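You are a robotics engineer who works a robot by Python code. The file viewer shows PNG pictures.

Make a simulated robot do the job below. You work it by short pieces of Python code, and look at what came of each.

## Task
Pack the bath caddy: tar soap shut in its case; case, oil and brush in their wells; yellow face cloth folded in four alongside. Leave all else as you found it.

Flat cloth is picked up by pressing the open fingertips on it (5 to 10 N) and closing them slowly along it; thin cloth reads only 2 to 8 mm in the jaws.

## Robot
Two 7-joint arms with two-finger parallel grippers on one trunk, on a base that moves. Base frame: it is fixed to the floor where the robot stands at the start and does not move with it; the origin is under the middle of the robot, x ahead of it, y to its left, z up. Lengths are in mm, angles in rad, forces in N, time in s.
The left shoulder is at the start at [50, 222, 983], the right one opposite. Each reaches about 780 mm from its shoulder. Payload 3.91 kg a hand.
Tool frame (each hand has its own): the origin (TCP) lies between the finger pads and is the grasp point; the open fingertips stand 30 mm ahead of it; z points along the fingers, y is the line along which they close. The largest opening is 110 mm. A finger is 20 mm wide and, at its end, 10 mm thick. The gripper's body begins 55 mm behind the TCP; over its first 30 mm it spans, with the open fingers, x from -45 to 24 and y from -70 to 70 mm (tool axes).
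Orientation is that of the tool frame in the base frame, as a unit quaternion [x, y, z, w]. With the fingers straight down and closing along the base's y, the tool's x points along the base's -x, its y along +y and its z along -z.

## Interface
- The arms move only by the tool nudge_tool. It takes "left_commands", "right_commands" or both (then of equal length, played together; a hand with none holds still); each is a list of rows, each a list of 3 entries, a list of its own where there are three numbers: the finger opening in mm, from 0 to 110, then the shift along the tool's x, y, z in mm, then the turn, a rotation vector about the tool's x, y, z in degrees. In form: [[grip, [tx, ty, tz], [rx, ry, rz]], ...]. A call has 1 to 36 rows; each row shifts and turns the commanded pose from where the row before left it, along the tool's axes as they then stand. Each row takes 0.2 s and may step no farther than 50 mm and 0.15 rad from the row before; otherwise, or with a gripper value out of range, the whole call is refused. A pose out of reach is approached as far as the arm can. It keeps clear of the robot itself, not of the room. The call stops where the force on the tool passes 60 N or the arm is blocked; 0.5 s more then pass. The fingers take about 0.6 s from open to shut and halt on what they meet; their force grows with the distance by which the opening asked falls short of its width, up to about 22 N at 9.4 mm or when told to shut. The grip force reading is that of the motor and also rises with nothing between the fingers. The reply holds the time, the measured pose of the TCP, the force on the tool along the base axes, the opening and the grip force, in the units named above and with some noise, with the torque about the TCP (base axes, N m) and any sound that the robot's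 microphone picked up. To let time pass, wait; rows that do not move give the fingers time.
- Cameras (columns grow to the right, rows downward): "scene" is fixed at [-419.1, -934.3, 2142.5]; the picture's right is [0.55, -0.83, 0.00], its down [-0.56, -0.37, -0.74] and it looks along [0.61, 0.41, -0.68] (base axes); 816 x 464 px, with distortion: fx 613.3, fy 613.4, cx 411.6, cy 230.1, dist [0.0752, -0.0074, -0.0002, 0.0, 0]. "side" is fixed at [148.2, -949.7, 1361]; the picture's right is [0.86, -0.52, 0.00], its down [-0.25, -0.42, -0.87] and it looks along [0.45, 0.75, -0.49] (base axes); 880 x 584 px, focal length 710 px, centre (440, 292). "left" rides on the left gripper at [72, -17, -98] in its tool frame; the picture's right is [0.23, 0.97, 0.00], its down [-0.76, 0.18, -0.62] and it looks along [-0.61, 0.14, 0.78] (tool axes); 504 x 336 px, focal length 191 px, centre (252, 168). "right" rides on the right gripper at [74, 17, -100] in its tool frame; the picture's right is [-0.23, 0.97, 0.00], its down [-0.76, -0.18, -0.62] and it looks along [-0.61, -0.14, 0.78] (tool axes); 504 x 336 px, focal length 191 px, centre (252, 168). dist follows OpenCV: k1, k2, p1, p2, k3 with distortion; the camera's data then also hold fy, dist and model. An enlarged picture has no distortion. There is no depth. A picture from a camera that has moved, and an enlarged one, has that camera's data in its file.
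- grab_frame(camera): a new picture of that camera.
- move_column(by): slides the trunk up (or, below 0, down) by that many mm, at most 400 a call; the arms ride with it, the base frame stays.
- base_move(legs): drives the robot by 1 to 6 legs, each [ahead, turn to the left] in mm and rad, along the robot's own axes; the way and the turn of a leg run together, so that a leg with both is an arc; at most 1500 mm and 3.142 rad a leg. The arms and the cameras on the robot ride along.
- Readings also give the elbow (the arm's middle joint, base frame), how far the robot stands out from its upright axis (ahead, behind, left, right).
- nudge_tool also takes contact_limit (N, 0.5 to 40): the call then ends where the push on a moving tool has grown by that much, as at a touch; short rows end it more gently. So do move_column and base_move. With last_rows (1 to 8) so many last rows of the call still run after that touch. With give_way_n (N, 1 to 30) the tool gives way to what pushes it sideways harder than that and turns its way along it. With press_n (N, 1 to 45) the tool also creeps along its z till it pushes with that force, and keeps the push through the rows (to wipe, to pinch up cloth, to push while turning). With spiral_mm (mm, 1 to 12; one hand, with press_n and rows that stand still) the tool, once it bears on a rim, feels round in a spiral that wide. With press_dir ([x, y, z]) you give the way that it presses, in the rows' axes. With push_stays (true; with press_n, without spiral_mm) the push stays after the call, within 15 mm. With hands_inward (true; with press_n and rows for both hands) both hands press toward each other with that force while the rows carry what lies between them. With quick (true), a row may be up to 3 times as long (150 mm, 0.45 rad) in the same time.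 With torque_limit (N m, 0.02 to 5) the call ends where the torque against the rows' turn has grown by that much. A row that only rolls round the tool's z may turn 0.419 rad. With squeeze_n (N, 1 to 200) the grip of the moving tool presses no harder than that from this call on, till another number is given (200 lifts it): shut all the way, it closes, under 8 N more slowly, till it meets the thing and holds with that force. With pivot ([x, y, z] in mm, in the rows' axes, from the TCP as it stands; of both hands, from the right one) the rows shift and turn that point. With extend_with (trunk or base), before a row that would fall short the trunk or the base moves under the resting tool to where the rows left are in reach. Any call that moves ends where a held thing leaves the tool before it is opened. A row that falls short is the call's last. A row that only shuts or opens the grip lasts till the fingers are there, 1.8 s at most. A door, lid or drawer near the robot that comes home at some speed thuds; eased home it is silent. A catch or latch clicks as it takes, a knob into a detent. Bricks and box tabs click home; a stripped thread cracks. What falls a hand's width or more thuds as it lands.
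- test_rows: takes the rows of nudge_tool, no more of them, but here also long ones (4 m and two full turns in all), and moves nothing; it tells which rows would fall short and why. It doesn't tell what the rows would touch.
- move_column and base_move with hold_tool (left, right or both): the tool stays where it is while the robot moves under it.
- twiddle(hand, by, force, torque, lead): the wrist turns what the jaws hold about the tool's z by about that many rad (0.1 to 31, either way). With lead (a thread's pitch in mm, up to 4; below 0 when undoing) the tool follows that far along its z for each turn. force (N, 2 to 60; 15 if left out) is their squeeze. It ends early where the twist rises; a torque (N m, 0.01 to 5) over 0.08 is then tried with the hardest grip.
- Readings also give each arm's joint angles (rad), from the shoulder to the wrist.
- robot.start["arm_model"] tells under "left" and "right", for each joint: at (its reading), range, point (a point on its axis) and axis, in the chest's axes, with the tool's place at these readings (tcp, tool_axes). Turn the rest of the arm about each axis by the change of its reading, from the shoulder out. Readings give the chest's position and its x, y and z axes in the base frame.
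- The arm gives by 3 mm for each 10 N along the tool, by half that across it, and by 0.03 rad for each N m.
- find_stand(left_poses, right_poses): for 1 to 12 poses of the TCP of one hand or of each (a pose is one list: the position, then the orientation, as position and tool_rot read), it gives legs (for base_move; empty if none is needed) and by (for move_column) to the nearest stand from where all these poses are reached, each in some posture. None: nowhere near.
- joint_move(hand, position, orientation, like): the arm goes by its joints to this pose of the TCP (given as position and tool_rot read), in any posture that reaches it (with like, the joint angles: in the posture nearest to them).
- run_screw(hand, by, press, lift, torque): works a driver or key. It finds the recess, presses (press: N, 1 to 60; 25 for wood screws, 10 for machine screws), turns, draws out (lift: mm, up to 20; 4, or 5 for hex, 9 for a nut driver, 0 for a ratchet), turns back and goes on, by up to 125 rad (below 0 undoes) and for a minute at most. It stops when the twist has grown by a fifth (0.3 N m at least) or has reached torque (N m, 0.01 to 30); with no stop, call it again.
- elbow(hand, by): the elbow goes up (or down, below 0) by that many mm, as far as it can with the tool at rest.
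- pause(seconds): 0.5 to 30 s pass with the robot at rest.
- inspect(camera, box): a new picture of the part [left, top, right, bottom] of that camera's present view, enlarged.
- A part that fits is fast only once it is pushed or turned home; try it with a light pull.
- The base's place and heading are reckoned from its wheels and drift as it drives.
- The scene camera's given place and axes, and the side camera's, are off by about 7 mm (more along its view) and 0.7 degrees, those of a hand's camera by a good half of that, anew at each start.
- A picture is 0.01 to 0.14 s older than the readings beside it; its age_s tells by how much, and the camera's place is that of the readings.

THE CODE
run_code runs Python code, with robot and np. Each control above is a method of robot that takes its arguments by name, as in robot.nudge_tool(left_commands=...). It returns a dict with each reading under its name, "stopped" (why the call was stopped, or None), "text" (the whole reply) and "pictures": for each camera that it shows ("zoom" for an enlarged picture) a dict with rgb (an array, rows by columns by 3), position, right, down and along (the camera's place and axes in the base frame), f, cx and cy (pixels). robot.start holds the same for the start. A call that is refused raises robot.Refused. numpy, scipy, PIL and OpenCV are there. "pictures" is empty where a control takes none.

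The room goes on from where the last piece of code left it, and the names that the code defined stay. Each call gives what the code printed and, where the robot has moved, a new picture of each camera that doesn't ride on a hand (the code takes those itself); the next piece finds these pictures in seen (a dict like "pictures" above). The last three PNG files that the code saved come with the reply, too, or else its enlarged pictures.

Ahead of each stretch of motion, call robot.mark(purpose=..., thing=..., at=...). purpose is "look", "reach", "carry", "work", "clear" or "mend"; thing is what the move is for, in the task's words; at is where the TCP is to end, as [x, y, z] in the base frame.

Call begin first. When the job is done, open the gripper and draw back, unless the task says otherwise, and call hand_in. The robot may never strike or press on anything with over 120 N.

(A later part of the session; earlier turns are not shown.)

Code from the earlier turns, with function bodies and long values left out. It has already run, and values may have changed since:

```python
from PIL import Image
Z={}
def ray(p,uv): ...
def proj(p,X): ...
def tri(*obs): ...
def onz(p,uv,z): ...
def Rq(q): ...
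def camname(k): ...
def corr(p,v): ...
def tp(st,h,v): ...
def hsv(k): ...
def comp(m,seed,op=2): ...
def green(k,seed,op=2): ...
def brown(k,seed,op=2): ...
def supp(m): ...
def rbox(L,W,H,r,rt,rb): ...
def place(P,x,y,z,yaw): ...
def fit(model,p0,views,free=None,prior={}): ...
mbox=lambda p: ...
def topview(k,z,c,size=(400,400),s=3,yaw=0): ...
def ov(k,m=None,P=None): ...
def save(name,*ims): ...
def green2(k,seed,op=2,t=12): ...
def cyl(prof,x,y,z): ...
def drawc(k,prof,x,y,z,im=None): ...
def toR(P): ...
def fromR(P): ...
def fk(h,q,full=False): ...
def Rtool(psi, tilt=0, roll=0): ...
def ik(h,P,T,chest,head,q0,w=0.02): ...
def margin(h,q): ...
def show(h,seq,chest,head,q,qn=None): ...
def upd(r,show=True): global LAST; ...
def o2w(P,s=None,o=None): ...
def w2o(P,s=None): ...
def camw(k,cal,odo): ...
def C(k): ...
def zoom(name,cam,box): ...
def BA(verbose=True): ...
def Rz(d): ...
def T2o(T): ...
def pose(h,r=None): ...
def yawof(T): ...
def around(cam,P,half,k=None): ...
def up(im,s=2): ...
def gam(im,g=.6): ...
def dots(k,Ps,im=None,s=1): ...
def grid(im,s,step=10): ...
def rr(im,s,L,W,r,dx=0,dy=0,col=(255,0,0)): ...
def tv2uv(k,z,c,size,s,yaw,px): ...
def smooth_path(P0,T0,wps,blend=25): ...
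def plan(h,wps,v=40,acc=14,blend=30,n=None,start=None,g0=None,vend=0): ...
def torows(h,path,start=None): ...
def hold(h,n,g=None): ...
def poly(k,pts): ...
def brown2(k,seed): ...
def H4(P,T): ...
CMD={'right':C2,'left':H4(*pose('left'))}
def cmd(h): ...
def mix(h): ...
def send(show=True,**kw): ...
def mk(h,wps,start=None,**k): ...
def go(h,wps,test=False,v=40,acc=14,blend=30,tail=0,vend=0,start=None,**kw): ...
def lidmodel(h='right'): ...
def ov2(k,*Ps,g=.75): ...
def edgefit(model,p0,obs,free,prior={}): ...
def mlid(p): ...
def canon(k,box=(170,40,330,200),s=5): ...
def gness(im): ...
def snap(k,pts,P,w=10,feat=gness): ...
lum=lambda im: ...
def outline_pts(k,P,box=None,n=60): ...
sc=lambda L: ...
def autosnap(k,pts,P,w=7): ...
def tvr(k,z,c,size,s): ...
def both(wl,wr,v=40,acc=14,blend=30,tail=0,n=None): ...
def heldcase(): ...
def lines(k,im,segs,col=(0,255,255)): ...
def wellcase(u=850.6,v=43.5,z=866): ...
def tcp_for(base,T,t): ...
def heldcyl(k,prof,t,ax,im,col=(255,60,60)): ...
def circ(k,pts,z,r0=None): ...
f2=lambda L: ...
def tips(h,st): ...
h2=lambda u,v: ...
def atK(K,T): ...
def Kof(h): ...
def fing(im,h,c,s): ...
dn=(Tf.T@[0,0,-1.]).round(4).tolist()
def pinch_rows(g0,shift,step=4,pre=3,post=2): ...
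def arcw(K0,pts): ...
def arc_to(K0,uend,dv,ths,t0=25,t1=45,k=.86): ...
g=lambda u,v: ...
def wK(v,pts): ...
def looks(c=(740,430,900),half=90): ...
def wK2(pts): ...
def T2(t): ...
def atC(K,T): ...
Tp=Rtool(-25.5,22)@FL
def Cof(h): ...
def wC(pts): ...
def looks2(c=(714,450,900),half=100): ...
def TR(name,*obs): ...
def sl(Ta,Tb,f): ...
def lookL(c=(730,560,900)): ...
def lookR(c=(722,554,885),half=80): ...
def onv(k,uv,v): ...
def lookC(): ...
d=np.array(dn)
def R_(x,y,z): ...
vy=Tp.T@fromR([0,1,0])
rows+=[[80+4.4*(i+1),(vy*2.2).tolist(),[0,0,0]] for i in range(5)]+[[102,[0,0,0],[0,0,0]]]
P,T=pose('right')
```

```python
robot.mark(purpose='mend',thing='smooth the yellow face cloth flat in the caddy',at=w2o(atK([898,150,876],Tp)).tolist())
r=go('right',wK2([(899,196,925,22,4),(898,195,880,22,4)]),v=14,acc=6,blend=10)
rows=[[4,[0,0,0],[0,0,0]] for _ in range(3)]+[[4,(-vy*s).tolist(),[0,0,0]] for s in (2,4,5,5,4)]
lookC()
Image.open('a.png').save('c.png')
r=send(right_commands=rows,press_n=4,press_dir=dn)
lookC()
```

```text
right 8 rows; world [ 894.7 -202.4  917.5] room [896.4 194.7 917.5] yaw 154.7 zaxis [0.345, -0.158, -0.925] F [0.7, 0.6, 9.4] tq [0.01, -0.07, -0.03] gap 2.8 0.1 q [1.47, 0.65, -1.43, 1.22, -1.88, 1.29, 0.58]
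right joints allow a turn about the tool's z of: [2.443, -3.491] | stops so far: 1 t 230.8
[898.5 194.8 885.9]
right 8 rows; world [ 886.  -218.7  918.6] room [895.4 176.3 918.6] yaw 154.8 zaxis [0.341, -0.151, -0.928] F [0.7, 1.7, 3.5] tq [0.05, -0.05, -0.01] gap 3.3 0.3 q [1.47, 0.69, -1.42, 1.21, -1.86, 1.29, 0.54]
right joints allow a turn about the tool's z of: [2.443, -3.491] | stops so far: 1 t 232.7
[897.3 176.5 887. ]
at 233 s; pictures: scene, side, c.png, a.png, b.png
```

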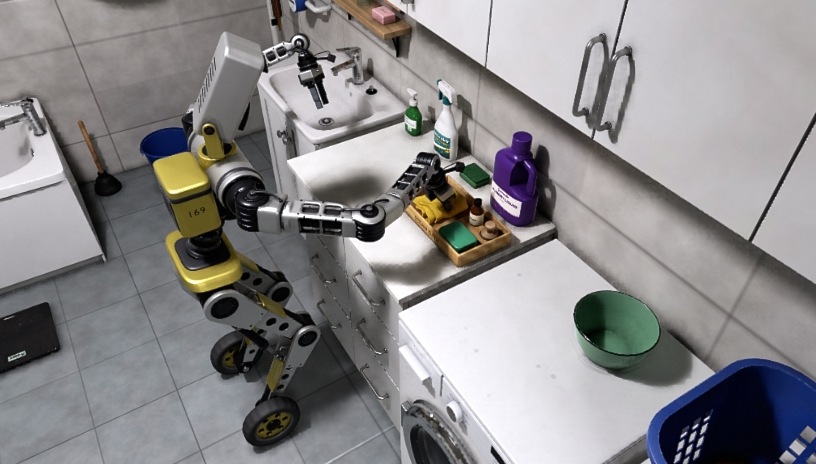

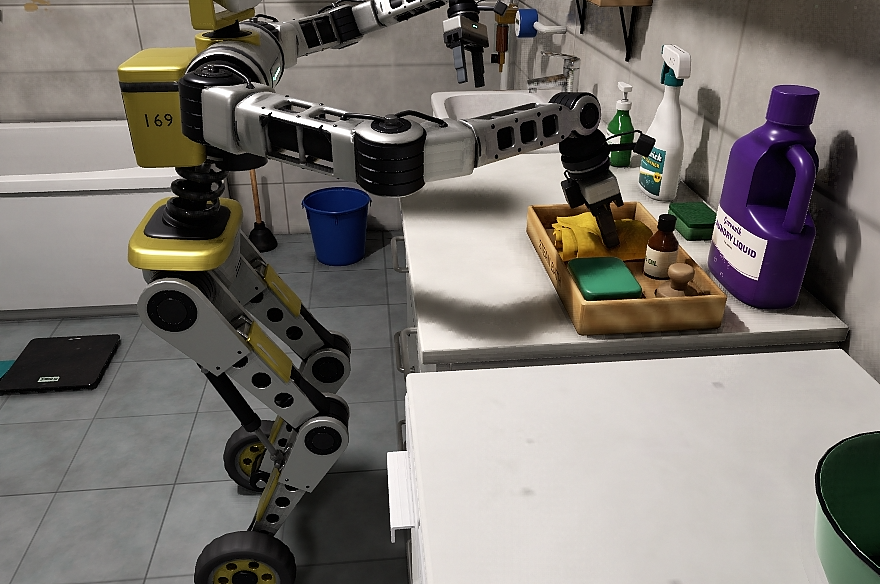

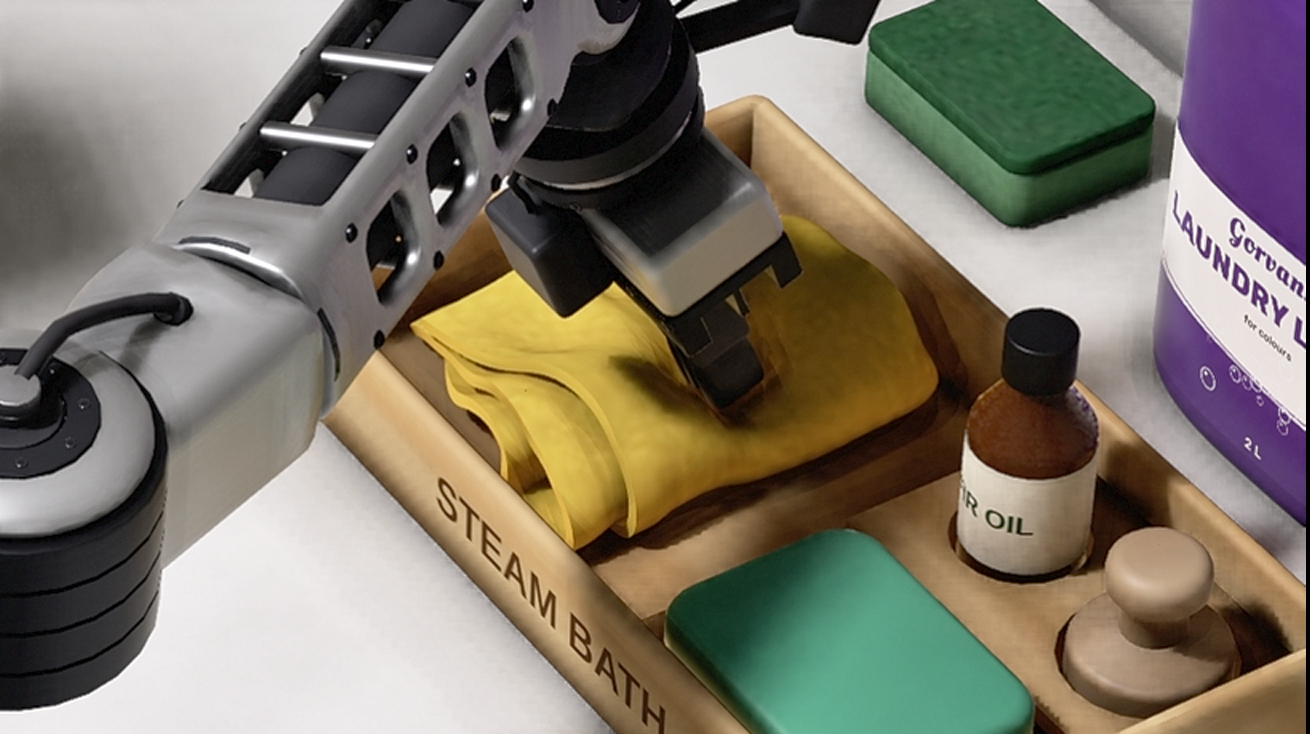

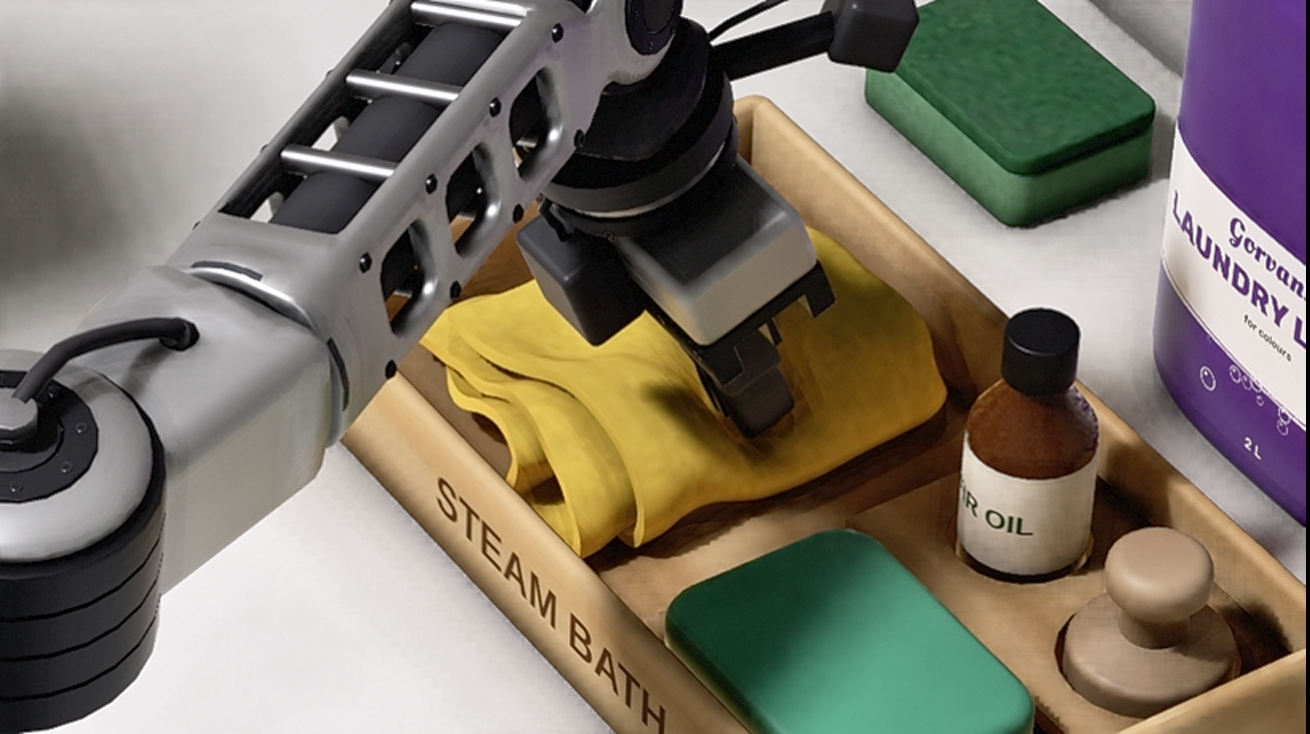

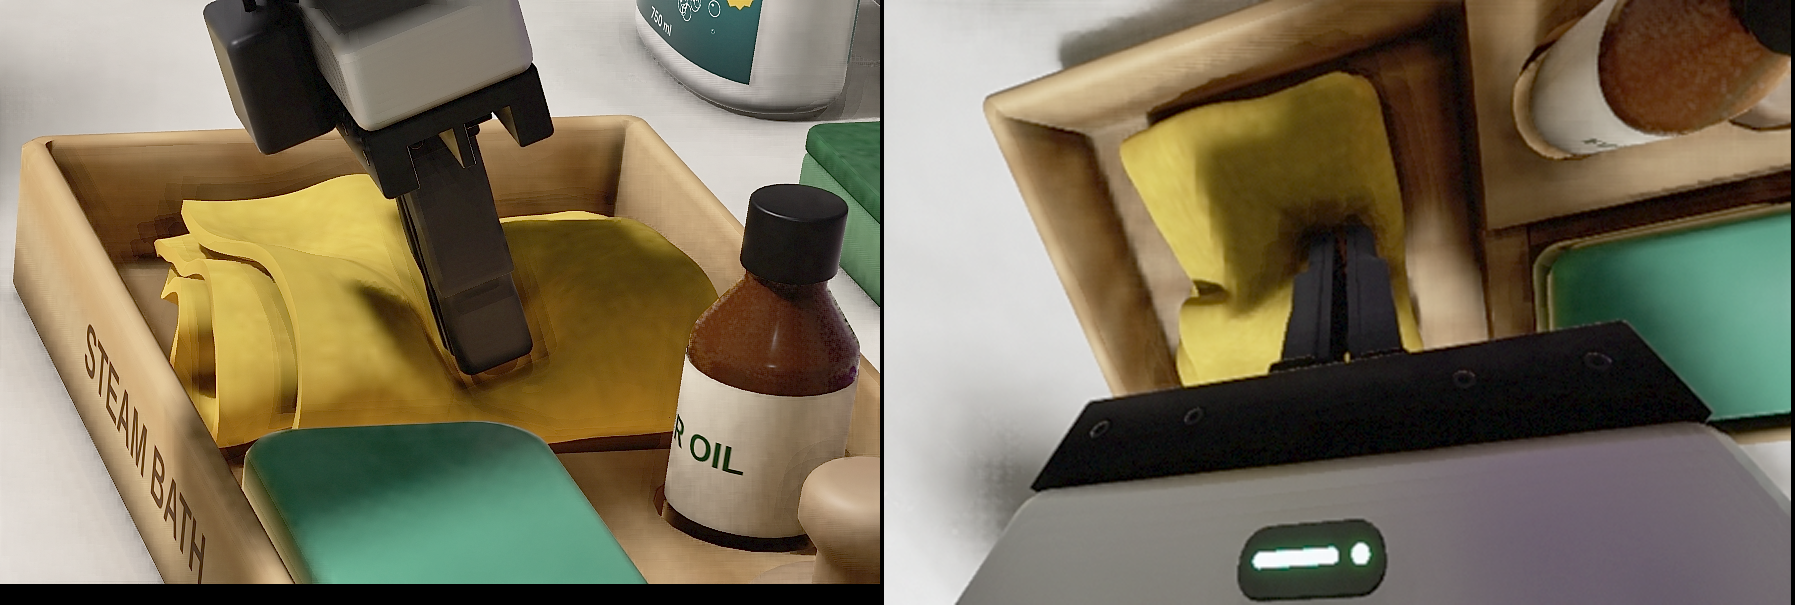

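```python
p=robot.grab_frame(camera='scene')['pictures']['scene']
around('scene',fromR([850,205,885]),20,'s41');around('side',fromR([850,205,885]),20,'d41')
im=Z['s41']['rgb'];uv=proj(C('s41'),fromR([845,205,885]));print(uv,im.shape)
x,y=int(uv[0]),int(uv[1]);crop=im[max(0,y-130):y+130,max(0,x-150):x+150]
save('a.png',up(gam(crop,.75),4))
save('b.png',up(gam(Z['d41']['rgb'],.6),1.6))
around('right',fromR([900,230,885]),70,'r40');save('c.png',up(gam(Z['r40']['rgb'],.55),2.4))
```

```text
[400.  232.3] (459, 816, 3)
at 233 s; pictures: a.png, b.png, c.png
```

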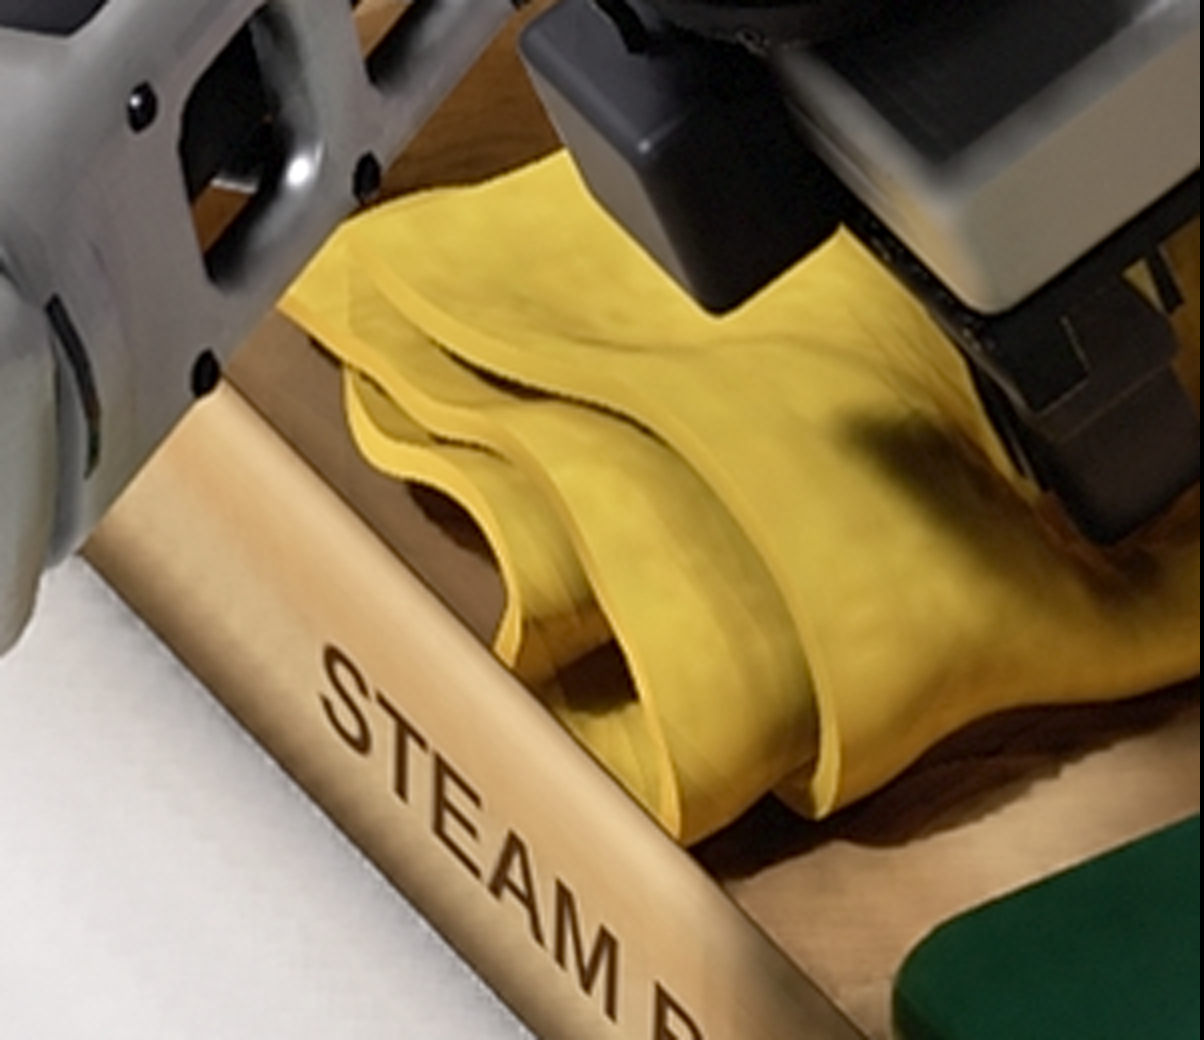

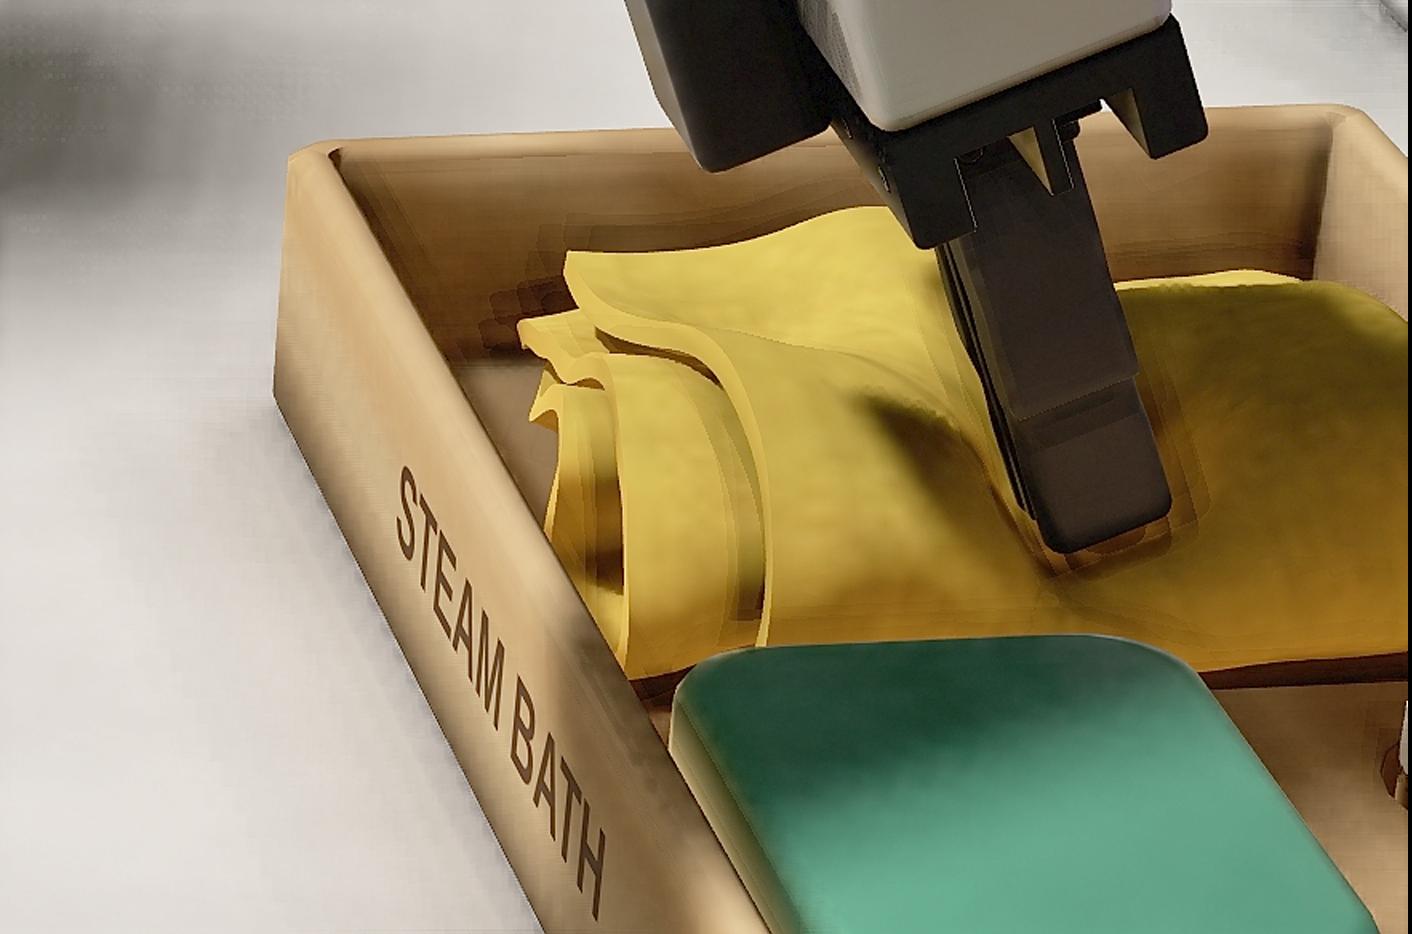

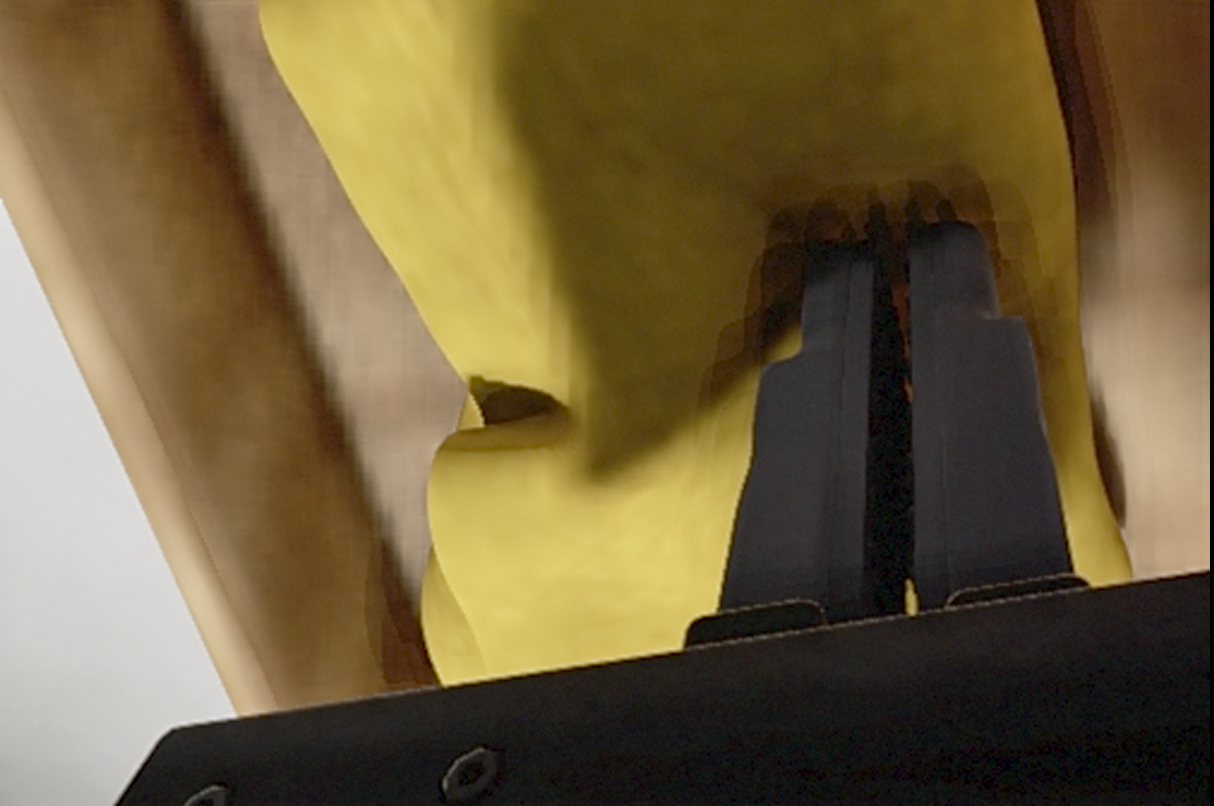

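```python
def onu(k,uv,u):
    o,d=ray(C(k),uv);o=toR(o);d=(toR(d*1000)-toR([0,0,0]))/1000;return o+(u-o[0])/d[0]*d
x0,y0=max(0,x-150),max(0,y-130)
S=lambda a,b:(x0+a/4,y0+b/4)
def TT(n,a,b): 
    X,e=tri((C('s41'),S(*a)),(C('d41'),(b[0]/1.6,b[1]/1.6)));print(n,toR(X).round(0),e)
TT('L4 corner',(350,240),(568,258));TT('L3 corner',(280,305),(518,325));TT('L2 corner',(348,368),(545,375));TT('L2 low',(385,470),(530,418));TT('L2 crest',(465,485),(555,388));TT('L3 crest',(505,425),(605,357));TT('L3 right',(675,835),(625,675));TT('L4 crest',(640,420),(700,335));TT('L4 right',(828,810),(765,640))
L2=[(350,370),(355,430),(385,470),(440,482),(480,515),(505,570),(515,620),(505,660)]
L3=[(283,308),(350,355),(440,405),(505,425),(560,500),(600,600),(640,680),(672,770),(678,830)]
L4=[(350,245),(420,330),(520,378),(640,420),(720,490),(790,600),(828,720),(825,810)]
for n,L,u in (('L2',L2,826),('L3',L3,830),('L4',L4,846)): print(n,[tuple(onu('s41',S(*p),u)[1:].round(0)) for p in L])
```

```text
L4 corner [838. 257. 901.] [0.6, 0.6]
L3 corner [833. 267. 884.] [0.4, 0.4]
L2 corner [836. 254. 881.] [0.2, 0.2]
L2 low [827. 231. 883.] [0.0, 0.0]
L2 crest [824. 206. 900.] [0.1, 0.1]
L3 crest [833. 211. 903.] [0.2, 0.2]
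L3 right [827. 161. 870.] [0.8, 0.8]
L4 crest [842. 191. 915.] [1.1, 1.1]
L4 right [843. 145. 882.] [1.8, 1.8]
L2 [(np.float64(238.0), np.float64(896.0)), (np.float64(237.0), np.float64(886.0)), (np.float64(229.0), np.float64(885.0)), (np.float64(216.0), np.float64(892.0)), (np.float64(206.0), np.float64(894.0)), (np.float64(200.0), np.float64(889.0)), (np.float64(197.0), np.float64(882.0)), (np.float64(199.0), np.float64(873.0))]
L3 [(np.float64(262.0), np.float64(889.0)), (np.float64(245.0), np.float64(892.0)), (np.float64(222.0), np.float64(899.0)), (np.float64(206.0), np.float64(907.0)), (np.float64(193.0), np.float64(904.0)), (np.float64(183.0), np.float64(894.0)), (np.float64(173.0), np.float64(887.0)), (np.float64(165.0), np.float64(878.0)), (np.float64(163.0), np.float64(869.0))]
L4 [(np.float64(270.0), np.float64(887.0)), (np.float64(252.0), np.float64(884.0)), (np.float64(227.0), np.float64(893.0)), (np.float64(199.0), np.float64(907.0)), (np.float64(179.0), np.float64(908.0)), (np.float64(162.0), np.float64(902.0)), (np.float64(153.0), np.float64(888.0)), (np.float64(153.0), np.float64(873.0))]
at 233 s; pictures: none, as the robot has not moved
```

```python
robot.mark(purpose='mend',thing='roll the pleat out of the yellow face cloth',at=w2o(atK([898,238,878],Tp)).tolist())
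rows=[[4,(vy*s).tolist(),[0,0,0]] for s in (2,4,6,6,6,6,6,4,2)]
r=send(right_commands=rows,press_n=4.5,press_dir=dn)
def lookN():
    lookC()
    around('scene',fromR([850,205,885]),20,'s41');im=Z['s41']['rgb'];save('c.png',up(gam(im[y0:y0+260,x0:x0+300],.75),4))
lookN()
```

```text
right 9 rows; world [ 902.5 -183.   916.3] room [895.3 215.6 916.3] yaw 154.6 zaxis [0.335, -0.159, -0.929] F [-0.7, -2.4, 3.7] tq [-0.05, 0.02, -0.03] gap 2.9 0.1 q [1.47, 0.61, -1.43, 1.22, -1.9, 1.31, 0.63]
right joints allow a turn about the tool's z of: [2.443, -3.665] | stops so far: 1 t 235.0
[897.2 215.6 884.7]
at 235 s; pictures: scene, side, a.png, b.png, c.png
```

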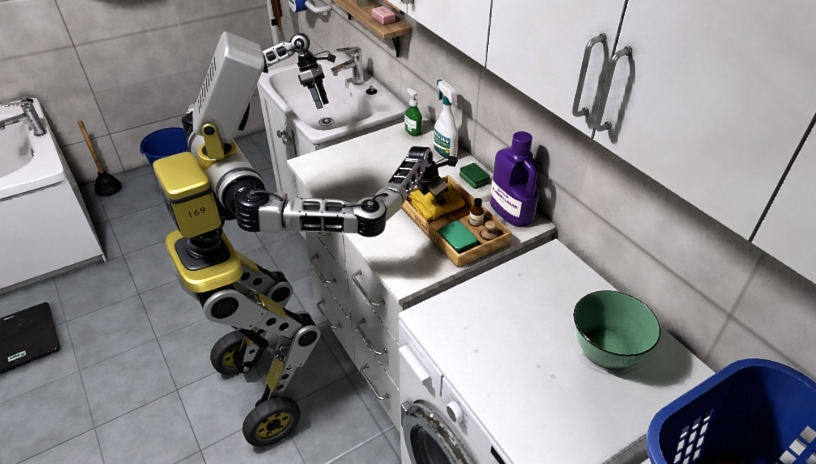

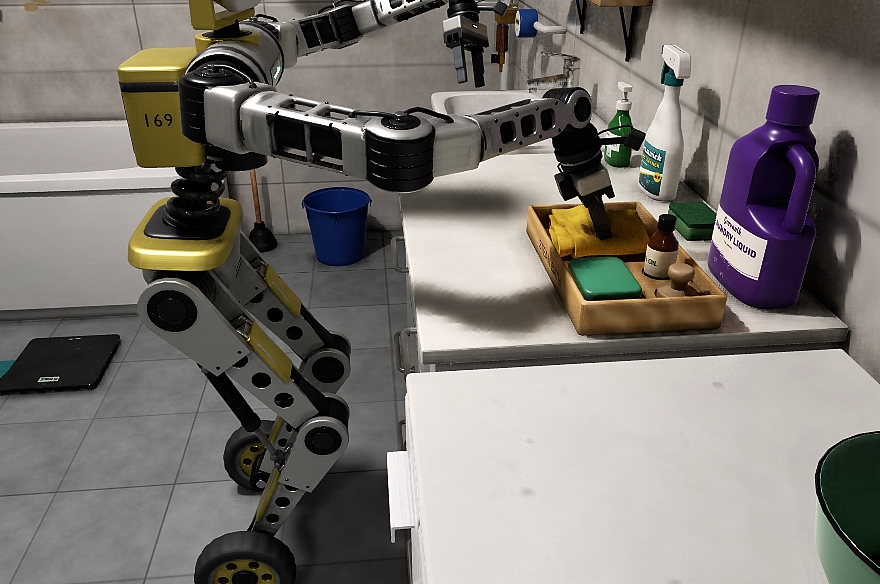

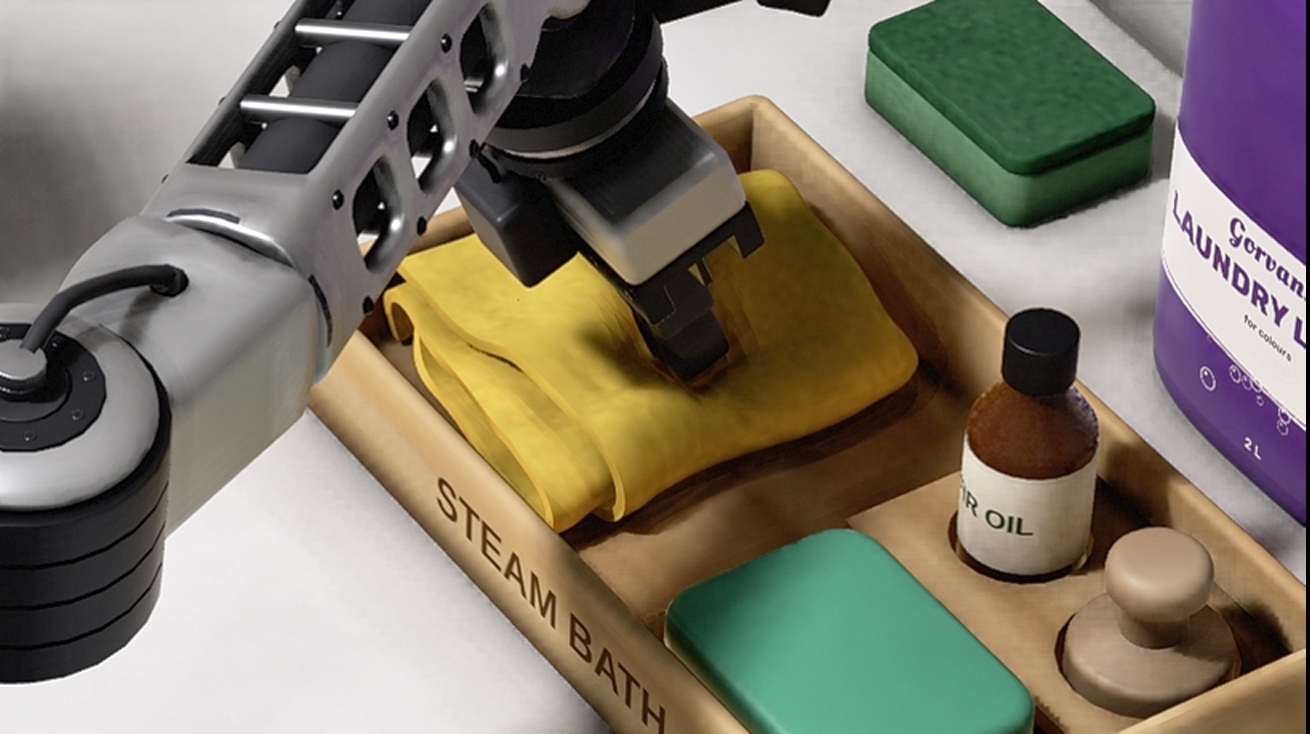

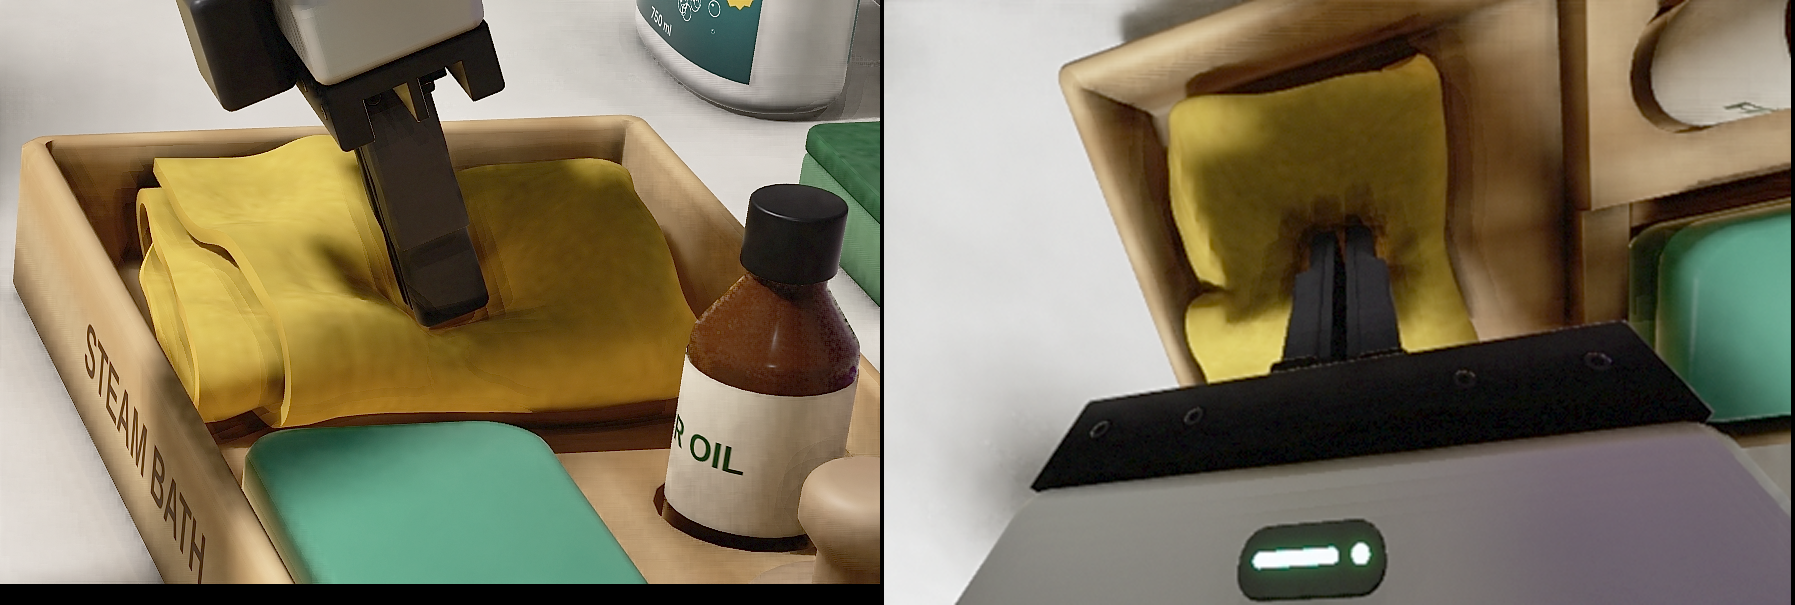

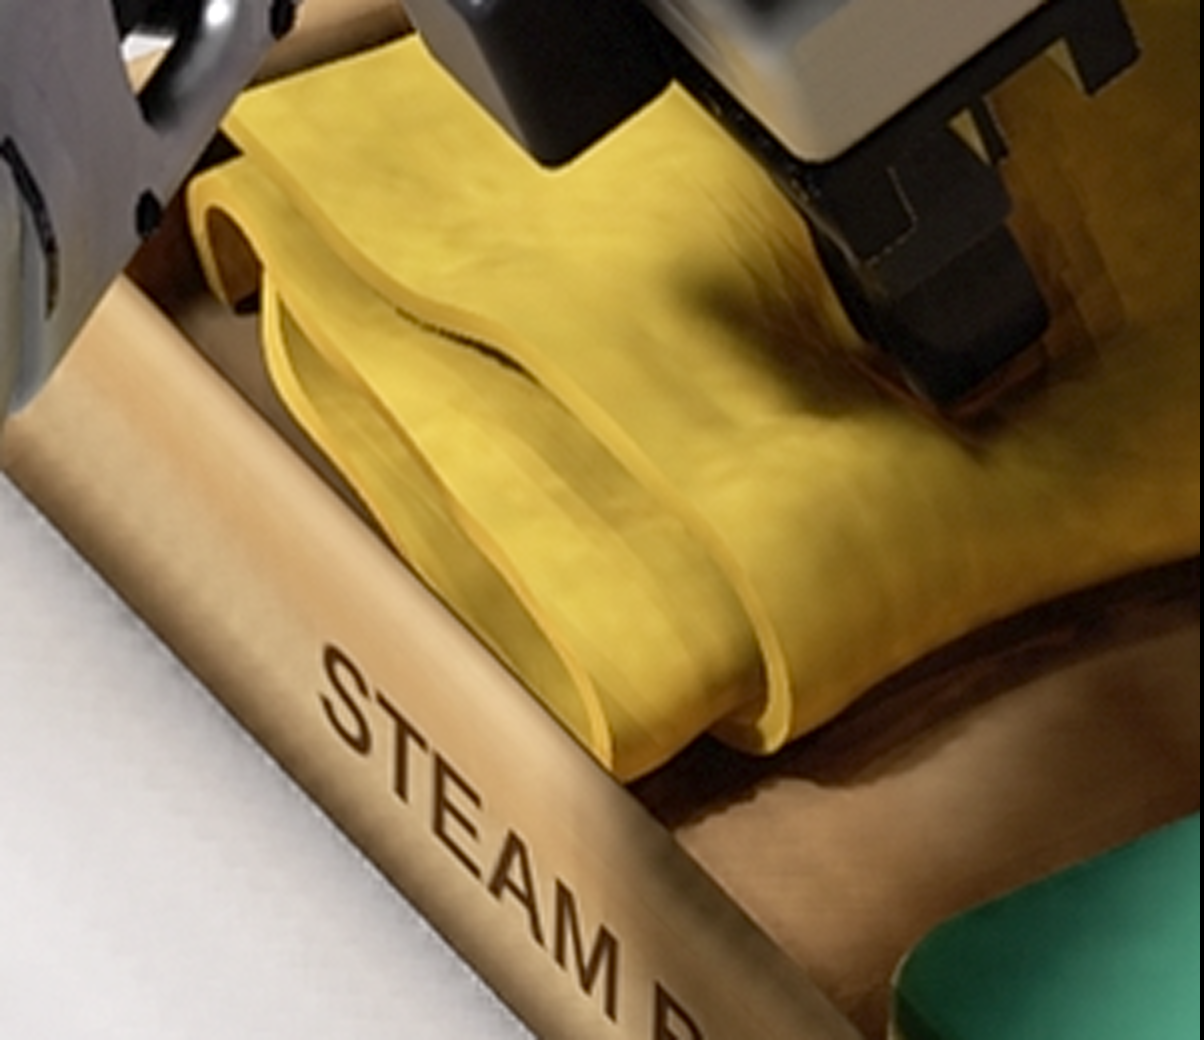

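```python
def TT(n,a,b): 
    X,e=tri((C('s41'),S(*a)),(C('d39'),b));print(n,toR(X).round(0),e)
TT('L4 corner',(222,105),(153,160));TT('L3 curl top',(200,180),(138,190));TT('L3 curl end',(240,310),(148,250));TT('L2 meet',(268,290),(150,255));TT('L2 low',(280,385),(140,275));TT('L3 right',(612,775),(198,420));TT('L4 right',(785,735),(288,420))
def R_(x,y,z): return toR(onz(C('r35'),((x-884)/1.8,y/1.8),z)).round(0)
for z in (880,):
    print('spine far',R_(1442,70,z),'spine',R_(1447,150,z),'spine mid',R_(1447,250,z),'spine near',R_(1476,335,z))
for z in (890,900,910): print(z,'left far',R_(1172,110,z),R_(1172,200,z),'left mid',R_(1200,285,z),R_(1186,320,z))
around('right',fromR([925,245,885]),70,'r40');save('c.png',up(gam(Z['r40']['rgb'],.55),2.4))
around('side',fromR([896,240,895]),60,'d41');save('b.png',up(gam(Z['d41']['rgb'],.6),1.6))
```

```text
L4 corner [837. 288. 902.] [0.1, 0.1]
L3 curl top [832. 285. 894.] [0.3, 0.3]
L3 curl end [833. 276. 877.] [1.1, 1.1]
L2 meet [836. 277. 877.] [1.4, 1.4]
L2 low [828. 259. 878.] [0.2, 0.2]
L3 right [825. 173. 872.] [1.1, 1.1]
L4 right [849. 167. 874.] [0.5, 0.5]
spine far [966. 164. 880.] spine [937. 166. 880.] spine mid [897. 171. 880.] spine near [854. 163. 880.]
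890 left far [976. 270. 890.] [944. 282. 890.] left mid [905. 283. 890.] [890. 295. 890.]
900 left far [972. 265. 900.] [942. 277. 900.] left mid [907. 277. 900.] [893. 289. 900.]
910 left far [969. 260. 910.] [941. 271. 910.] left mid [908. 271. 910.] [895. 282. 910.]
at 235 s; pictures: c.png, b.png
```

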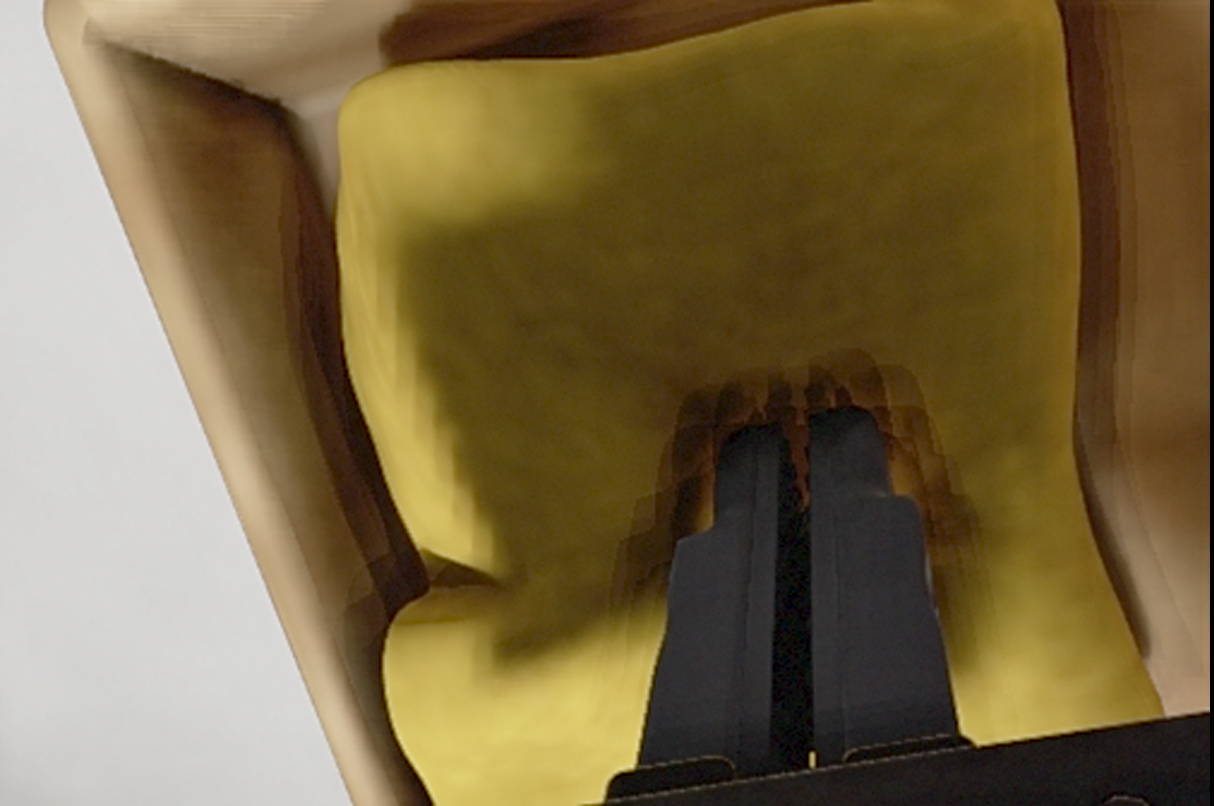

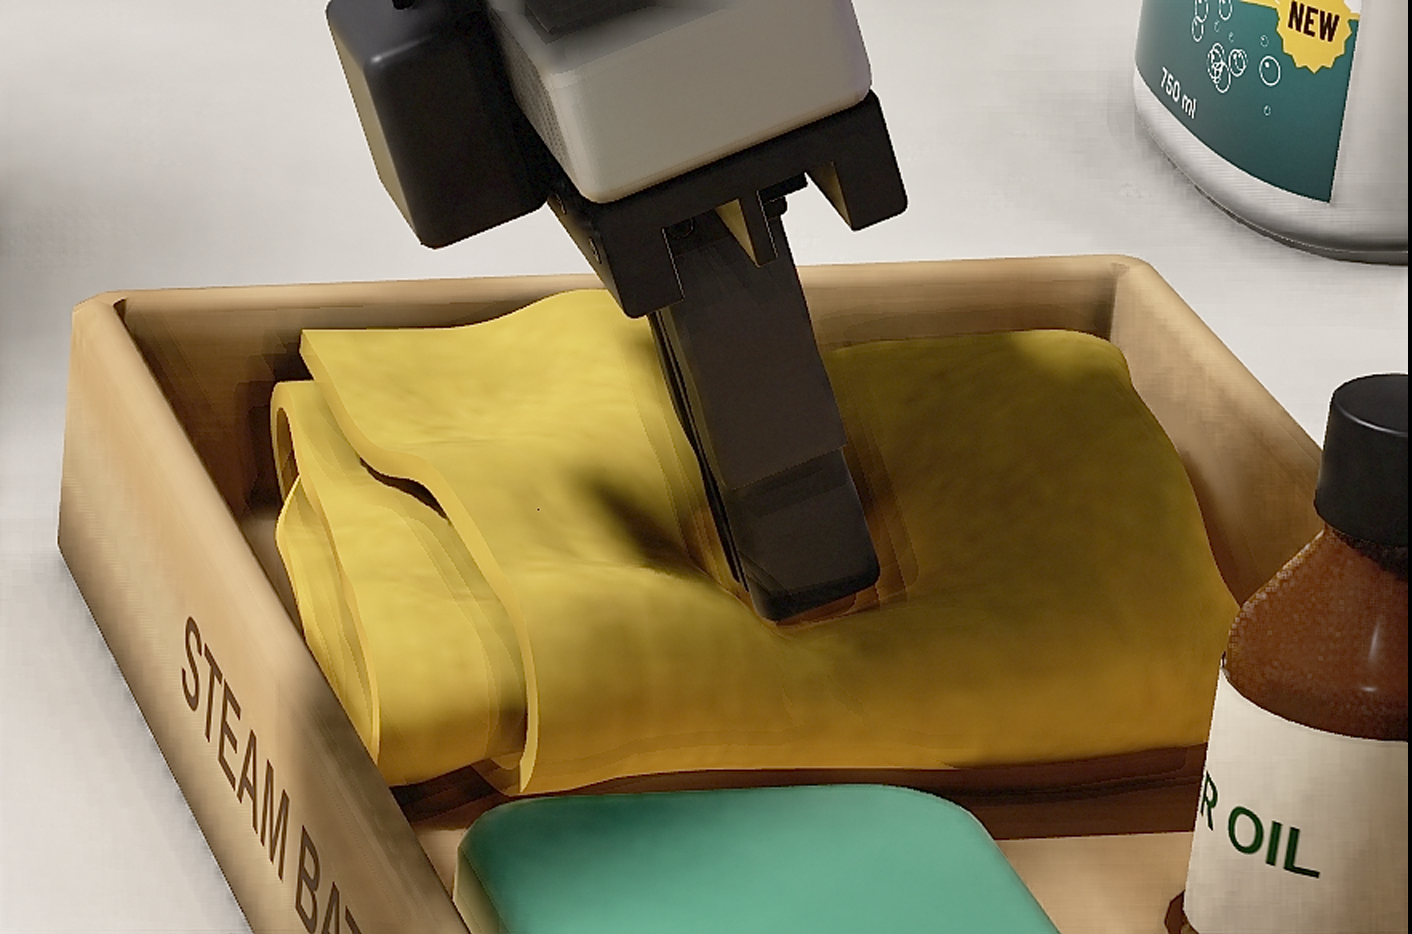

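```python
P,T=pose('right');CMD['right']=H4(P-np.array([0,0,2.0]),T)
robot.mark(purpose='mend',thing='pull the yellow face cloth straight by its crease',at=w2o(atK([897,178,878],Tp)).tolist())
r=go('right',wK2([(897,215,914,22,10),(897,178,918,22,42)]),v=14,acc=6,blend=14)
lookN()
```

```text
right 7 rows; world [ 886.8 -216.8  950. ] room [895.3 178.3 950. ] yaw 154.6 zaxis [0.335, -0.161, -0.929] F [0.9, 0.5, 0.0] tq [0.01, -0.05, 0.0] gap 42.3 0.1 q [1.52, 0.68, -1.4, 1.2, -1.86, 1.36, 0.54]
right joints allow a turn about the tool's z of: [2.443, -3.491] | stops so far: 1 t 236.6
   meas-cmd [0.4 0.2 0.4] 0.0041
[897.2 178.3 918.4]
at 237 s; pictures: scene, side, a.png, b.png, c.png
```

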